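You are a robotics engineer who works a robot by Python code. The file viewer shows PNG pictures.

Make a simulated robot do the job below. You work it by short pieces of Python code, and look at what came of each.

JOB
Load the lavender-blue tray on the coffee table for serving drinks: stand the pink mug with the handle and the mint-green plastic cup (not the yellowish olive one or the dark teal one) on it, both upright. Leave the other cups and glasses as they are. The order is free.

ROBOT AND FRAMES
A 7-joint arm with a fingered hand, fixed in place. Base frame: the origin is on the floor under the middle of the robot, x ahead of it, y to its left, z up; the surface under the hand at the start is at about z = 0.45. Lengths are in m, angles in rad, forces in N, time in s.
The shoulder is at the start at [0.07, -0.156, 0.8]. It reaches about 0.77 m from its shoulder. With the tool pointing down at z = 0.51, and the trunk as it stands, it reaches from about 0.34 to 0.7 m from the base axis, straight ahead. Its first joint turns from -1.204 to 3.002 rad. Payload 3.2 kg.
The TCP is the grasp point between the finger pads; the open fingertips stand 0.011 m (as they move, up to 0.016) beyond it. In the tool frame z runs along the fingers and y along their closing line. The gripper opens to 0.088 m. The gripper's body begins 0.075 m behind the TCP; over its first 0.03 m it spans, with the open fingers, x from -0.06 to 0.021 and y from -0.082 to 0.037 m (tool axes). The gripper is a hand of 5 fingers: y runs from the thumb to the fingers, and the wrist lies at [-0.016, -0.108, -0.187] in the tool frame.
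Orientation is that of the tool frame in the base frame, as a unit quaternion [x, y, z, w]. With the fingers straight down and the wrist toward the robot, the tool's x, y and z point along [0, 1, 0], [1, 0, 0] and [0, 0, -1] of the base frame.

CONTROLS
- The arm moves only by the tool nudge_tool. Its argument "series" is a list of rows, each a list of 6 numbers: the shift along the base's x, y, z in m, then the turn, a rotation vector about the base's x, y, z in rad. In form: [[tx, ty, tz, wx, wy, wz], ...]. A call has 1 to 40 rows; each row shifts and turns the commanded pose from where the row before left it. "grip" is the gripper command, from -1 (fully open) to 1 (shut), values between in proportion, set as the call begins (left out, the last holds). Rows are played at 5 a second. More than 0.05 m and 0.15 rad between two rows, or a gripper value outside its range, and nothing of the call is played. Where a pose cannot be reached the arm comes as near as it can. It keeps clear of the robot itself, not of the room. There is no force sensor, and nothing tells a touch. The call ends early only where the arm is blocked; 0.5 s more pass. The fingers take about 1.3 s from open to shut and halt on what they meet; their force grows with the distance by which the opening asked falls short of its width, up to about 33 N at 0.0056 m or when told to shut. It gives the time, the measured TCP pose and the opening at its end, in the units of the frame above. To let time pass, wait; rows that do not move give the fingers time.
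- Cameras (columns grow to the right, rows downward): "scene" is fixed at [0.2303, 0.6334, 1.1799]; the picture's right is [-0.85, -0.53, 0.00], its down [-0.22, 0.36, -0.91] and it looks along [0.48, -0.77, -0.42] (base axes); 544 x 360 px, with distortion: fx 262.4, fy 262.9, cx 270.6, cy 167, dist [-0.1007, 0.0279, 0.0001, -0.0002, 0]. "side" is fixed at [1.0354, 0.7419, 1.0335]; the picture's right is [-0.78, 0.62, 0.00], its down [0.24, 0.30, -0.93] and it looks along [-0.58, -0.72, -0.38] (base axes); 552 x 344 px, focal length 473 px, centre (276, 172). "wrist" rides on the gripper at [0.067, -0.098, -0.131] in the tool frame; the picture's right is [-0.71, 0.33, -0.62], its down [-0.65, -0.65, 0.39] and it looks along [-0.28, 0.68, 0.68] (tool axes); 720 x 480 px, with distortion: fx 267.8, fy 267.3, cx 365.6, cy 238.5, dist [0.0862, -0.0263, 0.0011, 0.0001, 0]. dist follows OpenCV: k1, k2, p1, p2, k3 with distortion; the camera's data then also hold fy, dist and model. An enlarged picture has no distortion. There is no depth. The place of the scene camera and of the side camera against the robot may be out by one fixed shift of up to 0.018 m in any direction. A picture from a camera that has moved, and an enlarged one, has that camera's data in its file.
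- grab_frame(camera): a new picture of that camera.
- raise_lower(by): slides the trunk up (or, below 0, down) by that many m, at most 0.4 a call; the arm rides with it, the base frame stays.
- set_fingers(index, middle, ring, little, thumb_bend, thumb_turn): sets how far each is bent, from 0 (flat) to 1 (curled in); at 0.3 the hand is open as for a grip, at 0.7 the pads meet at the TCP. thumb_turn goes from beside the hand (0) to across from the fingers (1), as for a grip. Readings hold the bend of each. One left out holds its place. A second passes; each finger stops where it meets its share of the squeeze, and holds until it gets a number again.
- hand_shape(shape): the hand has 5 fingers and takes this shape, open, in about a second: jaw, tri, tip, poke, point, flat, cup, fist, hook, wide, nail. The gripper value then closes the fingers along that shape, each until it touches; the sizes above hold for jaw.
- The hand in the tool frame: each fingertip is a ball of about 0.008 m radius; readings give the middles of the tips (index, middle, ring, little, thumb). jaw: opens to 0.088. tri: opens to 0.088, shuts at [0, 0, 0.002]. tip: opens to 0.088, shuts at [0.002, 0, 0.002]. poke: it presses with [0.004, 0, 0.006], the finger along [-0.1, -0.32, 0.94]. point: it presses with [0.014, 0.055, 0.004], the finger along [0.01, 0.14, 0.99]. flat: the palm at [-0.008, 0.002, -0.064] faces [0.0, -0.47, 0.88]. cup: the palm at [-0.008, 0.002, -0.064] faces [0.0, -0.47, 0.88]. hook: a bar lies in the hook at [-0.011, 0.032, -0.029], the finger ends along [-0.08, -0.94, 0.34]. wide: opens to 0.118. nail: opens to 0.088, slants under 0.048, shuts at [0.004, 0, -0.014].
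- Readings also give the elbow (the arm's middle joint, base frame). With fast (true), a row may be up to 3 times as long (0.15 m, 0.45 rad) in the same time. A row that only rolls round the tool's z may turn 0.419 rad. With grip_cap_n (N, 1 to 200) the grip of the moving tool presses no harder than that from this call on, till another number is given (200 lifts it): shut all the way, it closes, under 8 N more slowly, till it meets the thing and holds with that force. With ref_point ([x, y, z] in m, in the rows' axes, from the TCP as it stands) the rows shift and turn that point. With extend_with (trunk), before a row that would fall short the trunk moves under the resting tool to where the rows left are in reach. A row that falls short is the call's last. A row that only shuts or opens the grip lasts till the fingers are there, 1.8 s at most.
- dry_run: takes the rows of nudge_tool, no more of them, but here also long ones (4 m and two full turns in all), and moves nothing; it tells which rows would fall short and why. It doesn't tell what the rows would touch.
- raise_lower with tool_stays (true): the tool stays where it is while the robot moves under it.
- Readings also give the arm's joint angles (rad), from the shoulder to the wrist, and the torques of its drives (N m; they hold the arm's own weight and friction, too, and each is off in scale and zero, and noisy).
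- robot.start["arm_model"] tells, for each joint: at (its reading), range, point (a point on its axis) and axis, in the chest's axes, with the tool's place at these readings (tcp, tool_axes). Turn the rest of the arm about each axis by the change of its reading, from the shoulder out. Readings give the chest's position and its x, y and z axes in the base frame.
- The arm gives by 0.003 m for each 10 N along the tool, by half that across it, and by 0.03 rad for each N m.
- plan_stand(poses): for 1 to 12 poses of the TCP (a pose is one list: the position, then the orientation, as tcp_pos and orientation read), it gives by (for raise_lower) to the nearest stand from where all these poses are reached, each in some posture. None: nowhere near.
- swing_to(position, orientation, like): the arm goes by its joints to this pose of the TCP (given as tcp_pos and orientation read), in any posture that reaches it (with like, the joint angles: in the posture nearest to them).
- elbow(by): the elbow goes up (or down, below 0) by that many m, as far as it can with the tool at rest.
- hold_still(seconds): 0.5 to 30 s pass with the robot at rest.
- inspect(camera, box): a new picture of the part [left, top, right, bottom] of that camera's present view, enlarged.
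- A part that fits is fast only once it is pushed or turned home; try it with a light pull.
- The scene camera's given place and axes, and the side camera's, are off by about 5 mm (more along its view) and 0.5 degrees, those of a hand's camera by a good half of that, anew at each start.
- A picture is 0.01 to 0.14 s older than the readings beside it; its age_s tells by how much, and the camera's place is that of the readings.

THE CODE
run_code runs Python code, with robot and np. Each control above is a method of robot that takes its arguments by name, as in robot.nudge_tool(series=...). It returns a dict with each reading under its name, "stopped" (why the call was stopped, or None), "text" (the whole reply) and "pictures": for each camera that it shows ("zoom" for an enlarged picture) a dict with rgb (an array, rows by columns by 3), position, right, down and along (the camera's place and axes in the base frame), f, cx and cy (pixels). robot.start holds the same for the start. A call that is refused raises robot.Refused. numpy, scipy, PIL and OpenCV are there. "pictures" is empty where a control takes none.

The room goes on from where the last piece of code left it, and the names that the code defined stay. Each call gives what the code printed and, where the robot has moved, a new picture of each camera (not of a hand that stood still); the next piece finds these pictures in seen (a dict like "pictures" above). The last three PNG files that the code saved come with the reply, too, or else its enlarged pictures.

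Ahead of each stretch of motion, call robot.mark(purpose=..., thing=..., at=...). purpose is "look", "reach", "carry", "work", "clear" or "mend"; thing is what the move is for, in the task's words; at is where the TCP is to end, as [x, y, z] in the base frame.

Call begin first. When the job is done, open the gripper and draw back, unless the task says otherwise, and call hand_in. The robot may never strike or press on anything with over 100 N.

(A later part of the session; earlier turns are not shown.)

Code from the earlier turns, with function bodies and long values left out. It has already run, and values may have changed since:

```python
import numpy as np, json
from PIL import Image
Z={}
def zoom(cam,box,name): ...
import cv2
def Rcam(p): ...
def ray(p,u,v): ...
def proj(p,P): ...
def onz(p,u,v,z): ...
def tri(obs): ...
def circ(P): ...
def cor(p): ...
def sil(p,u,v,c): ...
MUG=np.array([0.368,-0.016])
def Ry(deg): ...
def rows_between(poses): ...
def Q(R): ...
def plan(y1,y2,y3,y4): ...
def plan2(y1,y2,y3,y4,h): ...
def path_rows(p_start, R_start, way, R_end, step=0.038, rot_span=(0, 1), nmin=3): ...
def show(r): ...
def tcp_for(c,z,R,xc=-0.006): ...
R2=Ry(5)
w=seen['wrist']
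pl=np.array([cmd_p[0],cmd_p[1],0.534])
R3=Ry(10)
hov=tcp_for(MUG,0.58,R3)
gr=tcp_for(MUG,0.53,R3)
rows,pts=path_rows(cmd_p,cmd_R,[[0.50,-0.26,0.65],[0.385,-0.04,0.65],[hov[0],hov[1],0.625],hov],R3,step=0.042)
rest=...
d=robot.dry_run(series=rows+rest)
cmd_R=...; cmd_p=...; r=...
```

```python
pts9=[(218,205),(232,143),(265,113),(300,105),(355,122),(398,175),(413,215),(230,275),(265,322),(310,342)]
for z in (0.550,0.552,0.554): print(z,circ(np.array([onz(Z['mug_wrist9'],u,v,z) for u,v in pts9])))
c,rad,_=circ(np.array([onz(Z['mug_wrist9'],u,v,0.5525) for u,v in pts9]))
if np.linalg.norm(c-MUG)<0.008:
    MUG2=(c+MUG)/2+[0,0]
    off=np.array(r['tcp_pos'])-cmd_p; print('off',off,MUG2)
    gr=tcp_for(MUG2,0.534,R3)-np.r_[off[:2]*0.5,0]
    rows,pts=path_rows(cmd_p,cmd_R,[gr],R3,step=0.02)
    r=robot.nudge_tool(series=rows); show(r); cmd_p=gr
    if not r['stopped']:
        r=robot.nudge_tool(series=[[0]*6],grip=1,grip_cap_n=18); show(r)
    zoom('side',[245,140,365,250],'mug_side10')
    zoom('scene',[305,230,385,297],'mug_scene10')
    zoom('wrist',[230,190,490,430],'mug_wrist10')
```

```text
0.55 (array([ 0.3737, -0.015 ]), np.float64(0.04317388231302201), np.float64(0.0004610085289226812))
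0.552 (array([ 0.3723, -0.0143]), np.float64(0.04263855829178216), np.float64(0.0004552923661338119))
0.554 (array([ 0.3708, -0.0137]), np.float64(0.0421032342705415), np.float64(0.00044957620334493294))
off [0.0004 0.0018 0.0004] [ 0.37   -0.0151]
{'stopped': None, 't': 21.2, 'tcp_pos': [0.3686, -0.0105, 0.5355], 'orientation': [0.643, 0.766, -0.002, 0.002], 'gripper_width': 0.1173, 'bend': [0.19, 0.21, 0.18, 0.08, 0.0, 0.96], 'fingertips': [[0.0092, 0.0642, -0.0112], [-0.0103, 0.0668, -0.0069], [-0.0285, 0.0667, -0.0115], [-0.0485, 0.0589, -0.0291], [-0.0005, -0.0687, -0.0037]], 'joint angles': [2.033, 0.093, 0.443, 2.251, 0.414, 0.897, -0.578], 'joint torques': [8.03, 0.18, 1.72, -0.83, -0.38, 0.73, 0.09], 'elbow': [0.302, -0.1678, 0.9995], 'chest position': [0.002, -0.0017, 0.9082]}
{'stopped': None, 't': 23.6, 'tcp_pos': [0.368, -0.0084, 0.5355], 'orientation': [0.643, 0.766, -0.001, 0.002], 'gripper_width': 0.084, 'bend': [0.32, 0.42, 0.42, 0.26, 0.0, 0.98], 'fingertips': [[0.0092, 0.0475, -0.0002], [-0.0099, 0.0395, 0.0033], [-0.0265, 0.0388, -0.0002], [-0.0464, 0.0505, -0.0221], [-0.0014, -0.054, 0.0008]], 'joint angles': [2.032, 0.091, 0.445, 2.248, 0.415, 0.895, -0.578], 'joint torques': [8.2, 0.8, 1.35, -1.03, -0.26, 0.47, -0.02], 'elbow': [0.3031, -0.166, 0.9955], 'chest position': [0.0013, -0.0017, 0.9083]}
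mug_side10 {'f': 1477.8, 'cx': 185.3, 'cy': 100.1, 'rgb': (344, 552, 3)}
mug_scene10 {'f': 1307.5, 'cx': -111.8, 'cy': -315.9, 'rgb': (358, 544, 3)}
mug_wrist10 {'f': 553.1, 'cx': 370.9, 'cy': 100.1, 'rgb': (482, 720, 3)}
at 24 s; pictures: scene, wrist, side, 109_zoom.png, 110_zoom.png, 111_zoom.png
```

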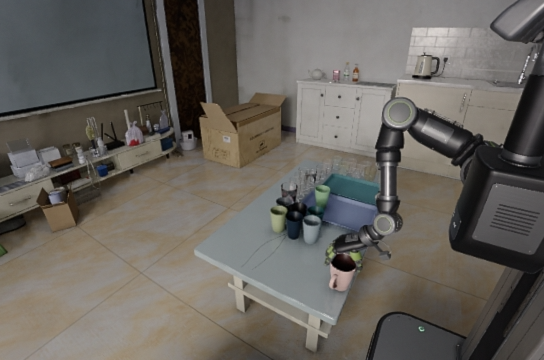

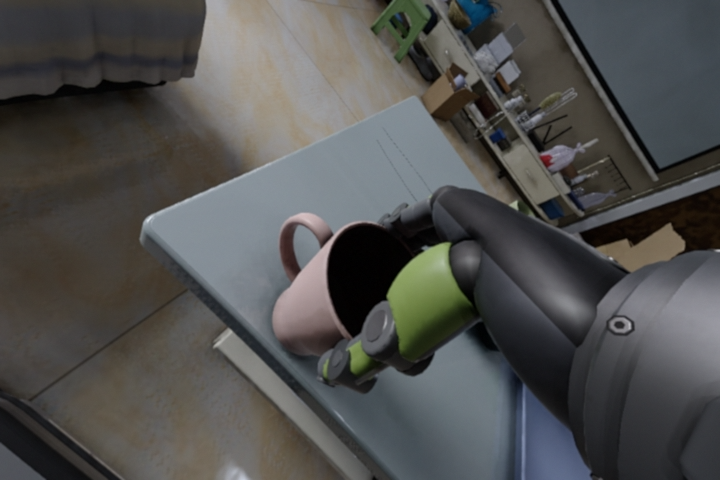

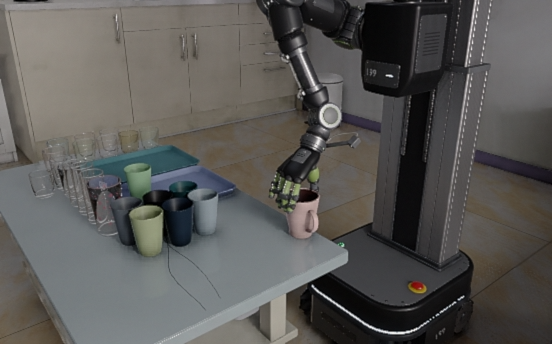

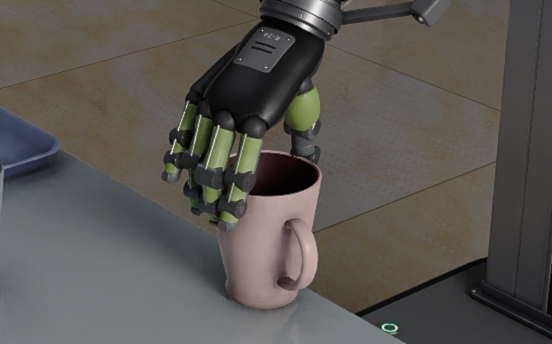

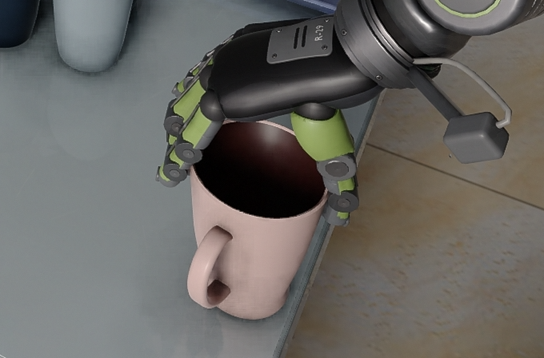

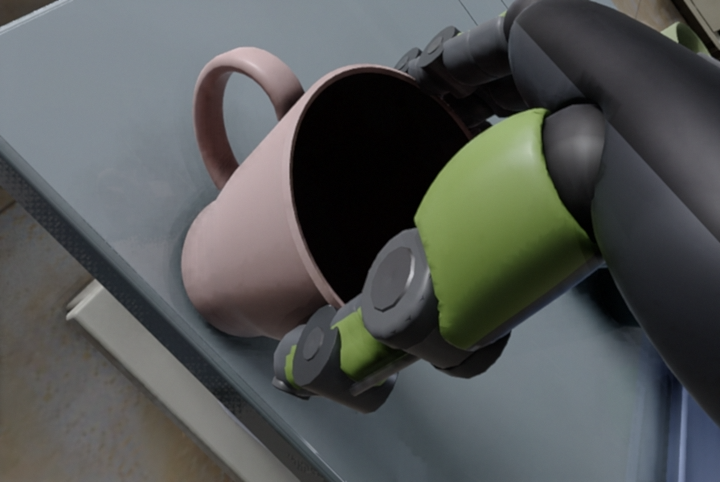

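```python
robot.mark(purpose='carry',thing='pink mug',at=[0.45,-0.42,0.538])
rows=[[0,0,0.004,0,0,0],[0.001,0,0.008,0,0,0],[0.005,-0.002,0.011,0,0,0],[0.008,-0.005,0.011,0,0,0],[0.006,-0.005,0.007,0,0,0]]
r=robot.nudge_tool(series=rows); show(r); cmd_p=cmd_p+np.array(rows)[:,:3].sum(0)
zoom('side',[235,130,355,240],'mug_side11')
zoom('scene',[300,220,380,287],'mug_scene11')
zoom('wrist',[230,190,490,430],'mug_wrist11')
```

```text
{'stopped': None, 't': 25.1, 'tcp_pos': [0.3891, -0.0213, 0.5753], 'orientation': [0.643, 0.766, -0.001, 0.002], 'gripper_width': 0.0764, 'bend': [0.33, 0.41, 0.42, 0.29, 0.35, 0.98], 'fingertips': [[0.0092, 0.0475, -0.0002], [-0.0099, 0.0395, 0.0033], [-0.0265, 0.0388, -0.0002], [-0.0454, 0.0489, -0.0218], [0.0004, -0.0493, 0.0013]], 'joint angles': [2.22, 0.152, 0.428, 2.306, 0.482, 0.768, -0.644], 'joint torques': [8.82, 1.12, 1.36, -1.32, -0.27, 0.62, 0.03], 'elbow': [0.2829, -0.1853, 1.0377], 'chest position': [0.0019, -0.0017, 0.9082]}
mug_side11 {'f': 1477.8, 'cx': 216.6, 'cy': 131.3, 'rgb': (344, 552, 3)}
mug_scene11 {'f': 1321.4, 'cx': -88.4, 'cy': -267.7, 'rgb': (358, 544, 3)}
mug_wrist11 {'f': 553.1, 'cx': 370.9, 'cy': 100.1, 'rgb': (482, 720, 3)}
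at 25 s; pictures: scene, wrist, side, 114_zoom.png, 115_zoom.png, 116_zoom.png
```

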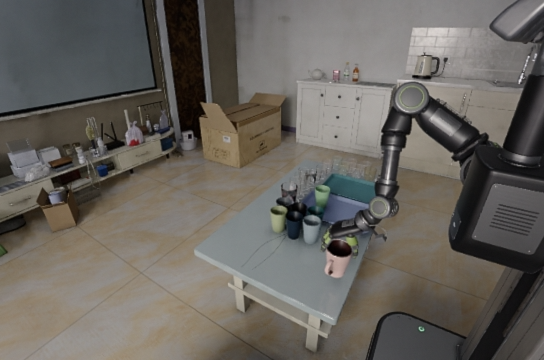

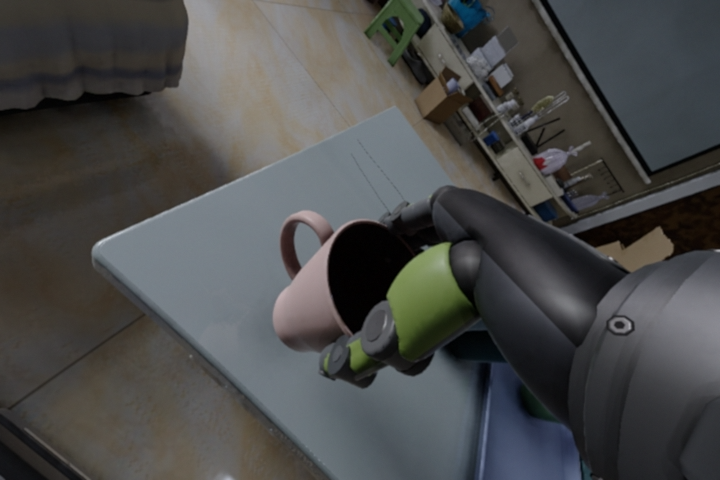

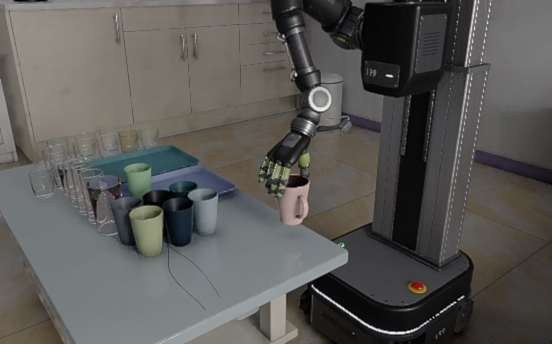

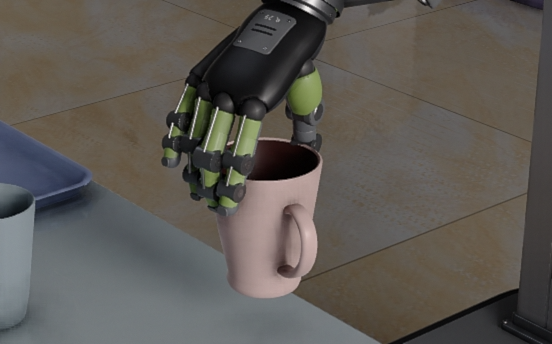

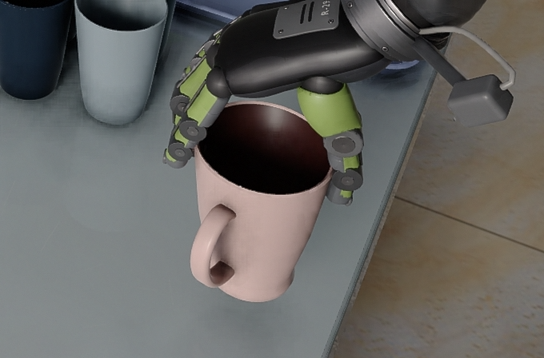

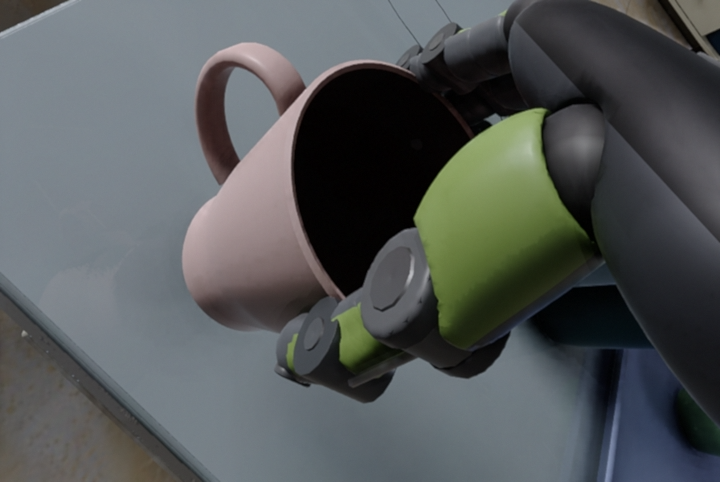

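```python
R4=Ry(3); TM=np.array([0.447,-0.426]); hov=tcp_for(TM,0.552,R4)
rows,pts=path_rows(cmd_p,cmd_R,[[0.40,-0.06,0.60],[0.415,-0.22,0.61],[0.44,-0.39,0.61],[hov[0],hov[1],0.59],hov],R4,step=0.032,rot_span=(0,0.85))
print(pts); d=robot.dry_run(series=rows+[[0,0,-0.016,0,0,0]]); print(d['text'])
if 'every row' in d['text']:
    r=robot.nudge_tool(series=rows); show(r); cmd_p,cmd_R=hov,R4
    zoom('side',[130,115,260,215],'mug_side12')
    zoom('scene',[300,170,395,240],'mug_scene12')
    zoom('wrist',[200,190,490,430],'mug_wrist12')
```

```text
[[ 0.3887 -0.0221  0.575 ]
 [ 0.3898 -0.0258  0.5773]
 [ 0.3926 -0.0373  0.5831]
 [ 0.3963 -0.0565  0.59  ]
 [ 0.4004 -0.082   0.5961]
 [ 0.4043 -0.1115  0.6007]
 [ 0.408  -0.1423  0.6039]
 [ 0.4115 -0.1733  0.606 ]
 [ 0.4149 -0.2042  0.6073]
 [ 0.4186 -0.2352  0.6084]
 [ 0.4225 -0.2662  0.609 ]
 [ 0.4267 -0.2971  0.6091]
 [ 0.4311 -0.328   0.6084]
 [ 0.4358 -0.3587  0.6063]
 [ 0.4407 -0.388   0.6013]
 [ 0.4447 -0.4104  0.5884]
 [ 0.4464 -0.4186  0.5696]
 [ 0.4467 -0.4199  0.5565]
 [ 0.4467 -0.42    0.552 ]]
every row is in reach
fingertips at the last pose, as now bent (base frame): [[0.495, -0.408, 0.538], [0.487, -0.427, 0.534], [0.488, -0.444, 0.537], [0.499, -0.462, 0.559], [0.398, -0.422, 0.536]]
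{'stopped': None, 't': 29.5, 'tcp_pos': [0.4476, -0.4186, 0.5517], 'orientation': [0.689, 0.725, 0.002, 0.001], 'gripper_width': 0.0765, 'bend': [0.33, 0.41, 0.42, 0.29, 0.35, 0.98], 'fingertips': [[0.0092, 0.0475, -0.0002], [-0.0103, 0.0393, 0.0046], [-0.0265, 0.0388, -0.0002], [-0.0454, 0.0489, -0.0218], [0.0004, -0.0493, 0.0013]], 'joint angles': [2.566, 1.234, -0.272, 1.595, -0.382, -0.126, -0.908], 'joint torques': [6.28, -8.14, 3.33, -2.57, 0.06, 0.56, 0.1], 'elbow': [0.1357, -0.3948, 0.9571], 'chest position': [0.0008, -0.0012, 0.9088]}
mug_side12 {'f': 1625.6, 'cx': 554.6, 'cy': 196.1, 'rgb': (344, 552, 3)}
mug_scene12 {'f': 1305.8, 'cx': -120.3, 'cy': -15.2, 'rgb': (358, 544, 3)}
mug_wrist12 {'f': 553.3, 'cx': 400.0, 'cy': 99.9, 'rgb': (482, 720, 3)}
at 30 s; pictures: scene, wrist, side, 120_zoom.png, 121_zoom.png, 122_zoom.png
```

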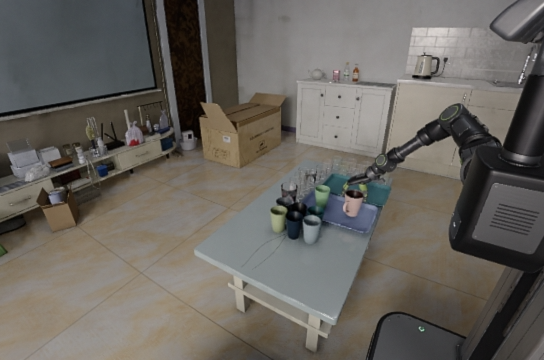

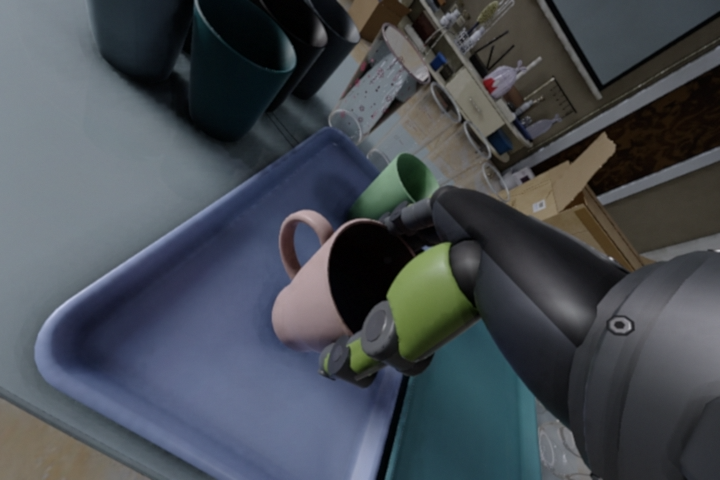

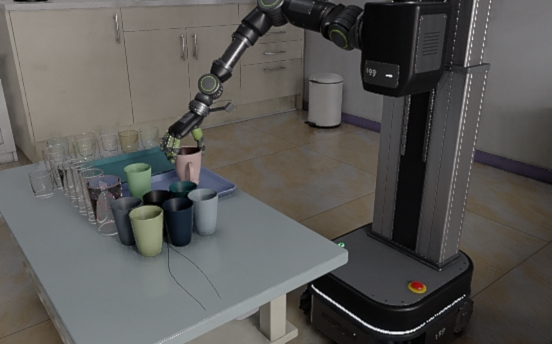

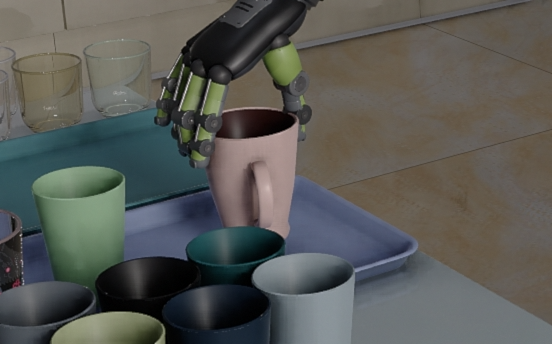

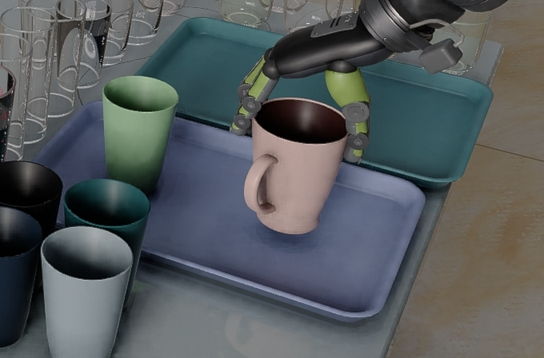

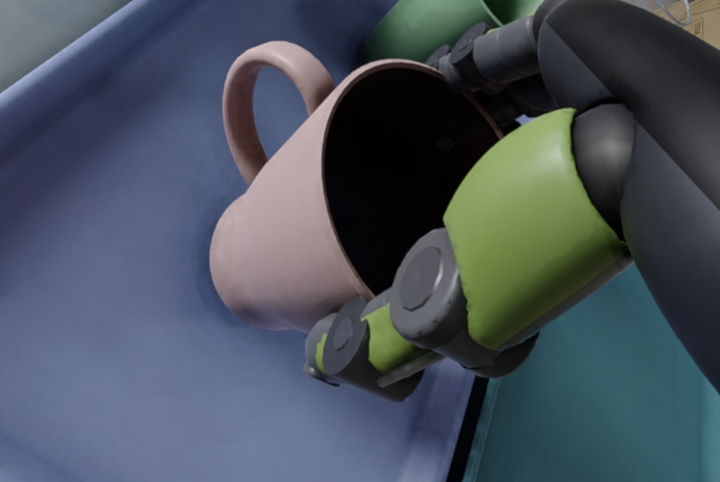

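```python
rows=[[0,0,dz,0,0,0] for dz in (-0.005,-0.005,-0.003,-0.002)]
r=robot.nudge_tool(series=rows); show(r); cmd_p=cmd_p+[0,0,-0.015]
zoom('scene',[325,180,385,228],'mug_scene13')
zoom('wrist',[200,190,490,430],'mug_wrist13')
```

```text
{'stopped': None, 't': 30.6, 'tcp_pos': [0.4484, -0.4197, 0.538], 'orientation': [0.688, 0.725, 0.001, 0.002], 'gripper_width': 0.0753, 'bend': [0.31, 0.41, 0.42, 0.29, 0.35, 0.98], 'fingertips': [[0.0079, 0.049, -0.0009], [-0.0103, 0.0393, 0.0046], [-0.0265, 0.0388, -0.0002], [-0.0454, 0.0489, -0.0218], [0.0, -0.0507, 0.0018]], 'joint angles': [2.452, 1.267, -0.168, 1.56, -0.396, -0.117, -0.918], 'joint torques': [6.0, -6.88, 2.8, -2.7, -0.04, 0.55, 0.09], 'elbow': [0.1368, -0.3938, 0.9455], 'chest position': [0.0005, -0.0011, 0.9089]}
mug_scene13 {'f': 1905.9, 'cx': -352.2, 'cy': -94.5, 'rgb': (358, 544, 3)}
mug_wrist13 {'f': 553.3, 'cx': 400.0, 'cy': 99.9, 'rgb': (482, 720, 3)}
at 31 s; pictures: scene, wrist, side, 125_zoom.png, 126_zoom.png
```

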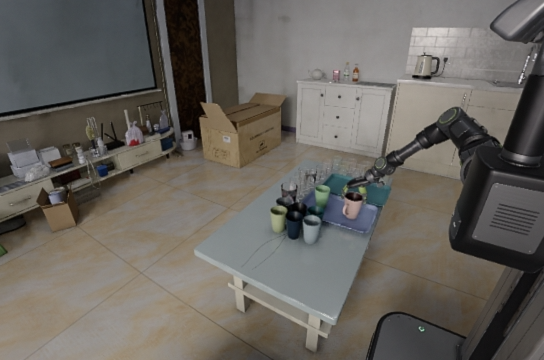

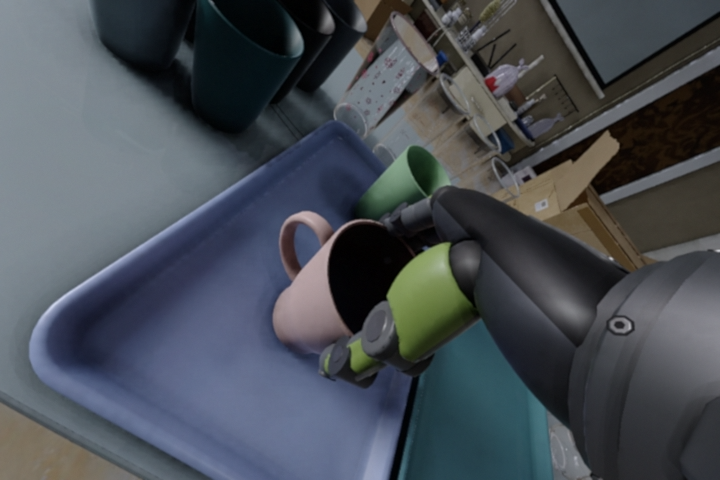

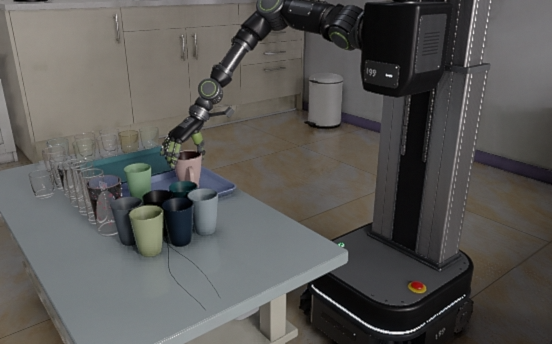

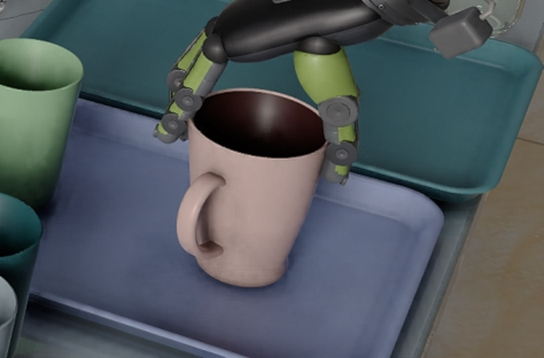

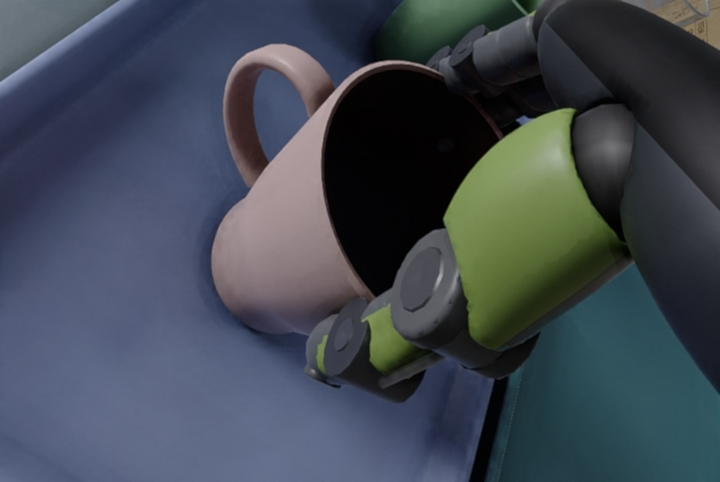

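```python
end=np.array([0.44,-0.40,0.69])
rows,pts=path_rows(cmd_p,cmd_R,[cmd_p+[0,0,0.09],end],R4,step=0.036)
d=robot.dry_run(series=rows); print(d['text'])
robot.mark(purpose='clear',thing='pink mug',at=list(map(float,end)))
r=robot.nudge_tool(series=[[0]*6],grip=-1); show(r)
if r['gripper_width']>0.105 and 'every row' in d['text']:
    r=robot.nudge_tool(series=rows); show(r); cmd_p=end
zoom('scene',[260,165,400,255],'fin_scene')
zoom('side',[20,120,260,270],'fin_side')
before=cv2.resize(robot.start['pictures']['side']['rgb'][120:270,20:260],(720,450),interpolation=cv2.INTER_CUBIC)
after=cv2.resize(robot.grab_frame(camera='side')['pictures']['side']['rgb'][120:270,20:260],(720,450),interpolation=cv2.INTER_CUBIC)
Image.fromarray(np.hstack([before,after])).save('cmp_side.png')
Image.fromarray(Z['fin_scene']['rgb']).save('fin_scene.png')
Image.fromarray(Z['fin_side']['rgb']).save('fin_side.png')
```

```text
every row is in reach
fingertips at the last pose, as now bent (base frame): [[0.489, -0.389, 0.692], [0.48, -0.407, 0.687], [0.481, -0.424, 0.691], [0.492, -0.442, 0.713], [0.39, -0.402, 0.69]]
{'stopped': None, 't': 32.1, 'tcp_pos': [0.4491, -0.4178, 0.5394], 'orientation': [0.688, 0.725, 0.001, 0.002], 'gripper_width': 0.1173, 'bend': [0.19, 0.2, 0.19, 0.1, 0.0, 0.97], 'fingertips': [[0.0084, 0.065, -0.0106], [-0.0105, 0.0665, -0.006], [-0.0275, 0.0659, -0.0107], [-0.0489, 0.0589, -0.0296], [-0.0006, -0.0683, -0.004]], 'joint angles': [2.45, 1.269, -0.168, 1.56, -0.396, -0.117, -0.92], 'joint torques': [6.52, -6.74, 3.06, -2.59, 0.0, 0.44, 0.03], 'elbow': [0.1364, -0.394, 0.9437], 'chest position': [0.0007, -0.0011, 0.9088]}
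{'stopped': None, 't': 33.7, 'tcp_pos': [0.4412, -0.3978, 0.6916], 'orientation': [0.688, 0.725, 0.0, 0.002], 'gripper_width': 0.1173, 'bend': [0.19, 0.2, 0.19, 0.09, 0.0, 0.97], 'fingertips': [[0.0084, 0.065, -0.0106], [-0.0105, 0.0665, -0.006], [-0.0275, 0.0659, -0.0107], [-0.0489, 0.0589, -0.0296], [-0.0003, -0.0682, -0.004]], 'joint angles': [2.964, 0.705, -0.621, 1.88, 0.339, -0.271, -1.272], 'joint torques': [5.84, -7.01, 2.13, -5.6, 0.06, 0.15, 0.09], 'elbow': [0.123, -0.3301, 1.0821], 'chest position': [0.0007, -0.0008, 0.9089]}
fin_scene {'f': 986.5, 'cx': 40.2, 'cy': 12.1, 'rgb': (358, 544, 3)}
fin_side {'f': 1083.8, 'cx': 587.9, 'cy': 119.3, 'rgb': (344, 552, 3)}
at 34 s; pictures: scene, wrist, side, cmp_side.png, fin_scene.png, fin_side.png
```

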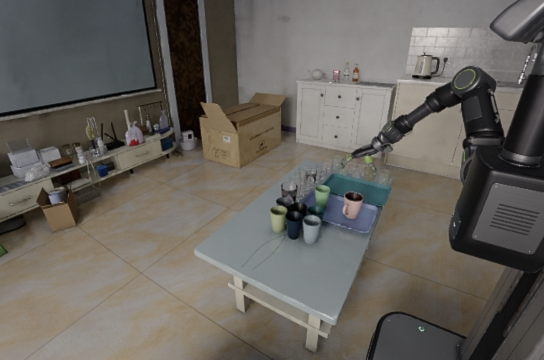

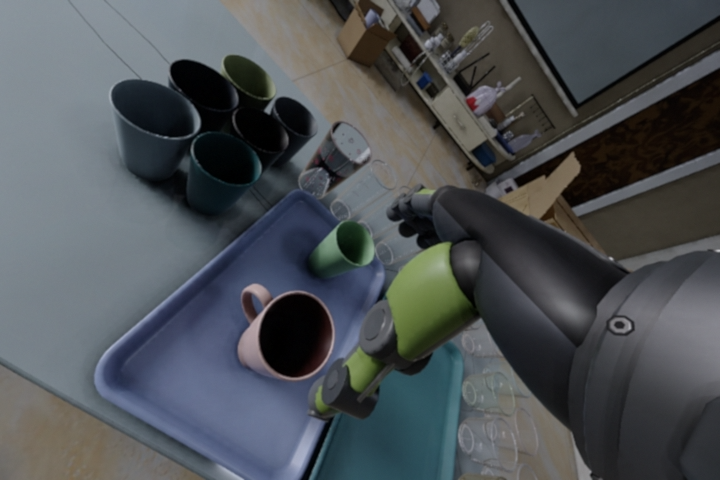

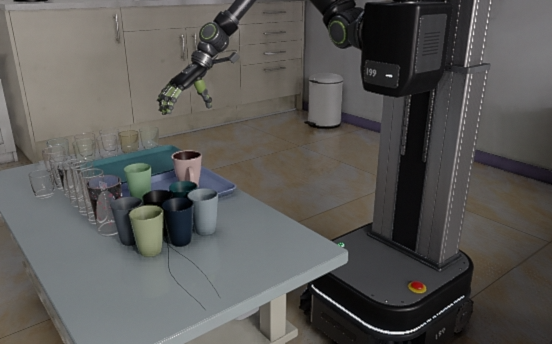

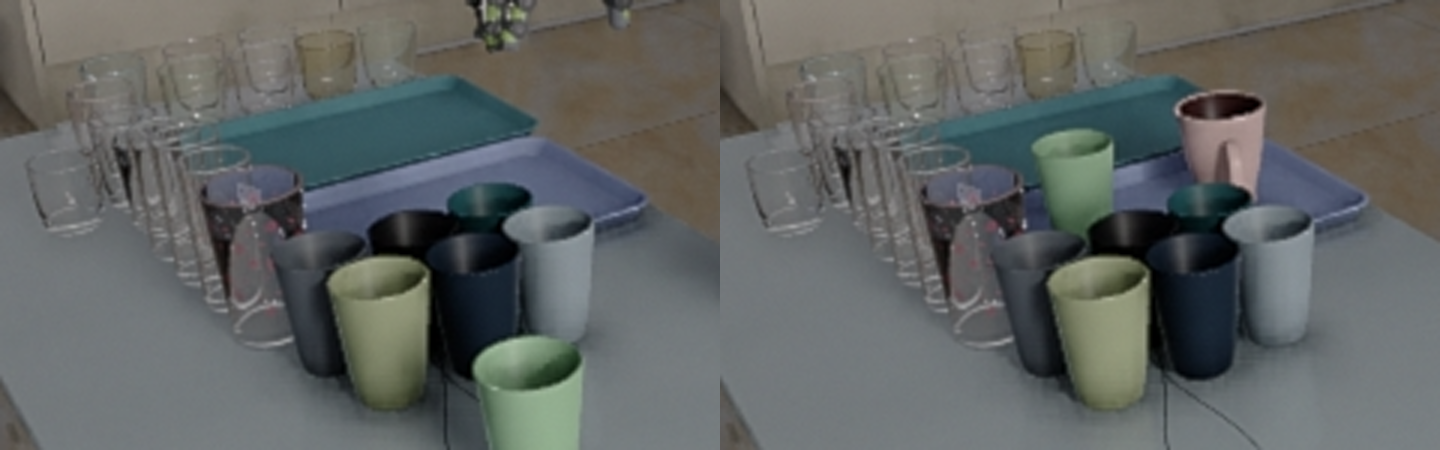

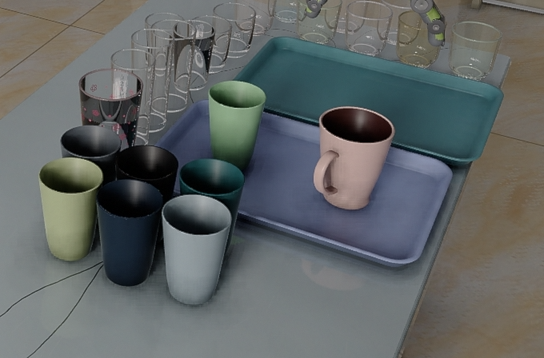

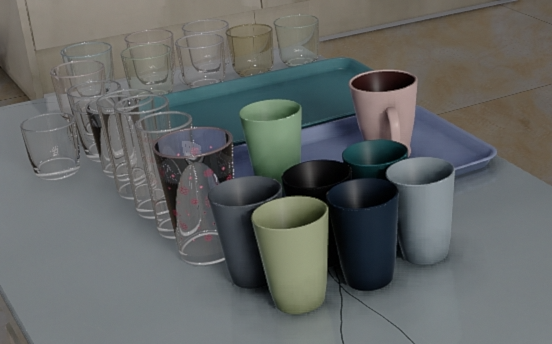

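Request:
hand_in()

```text
Handed in.
```

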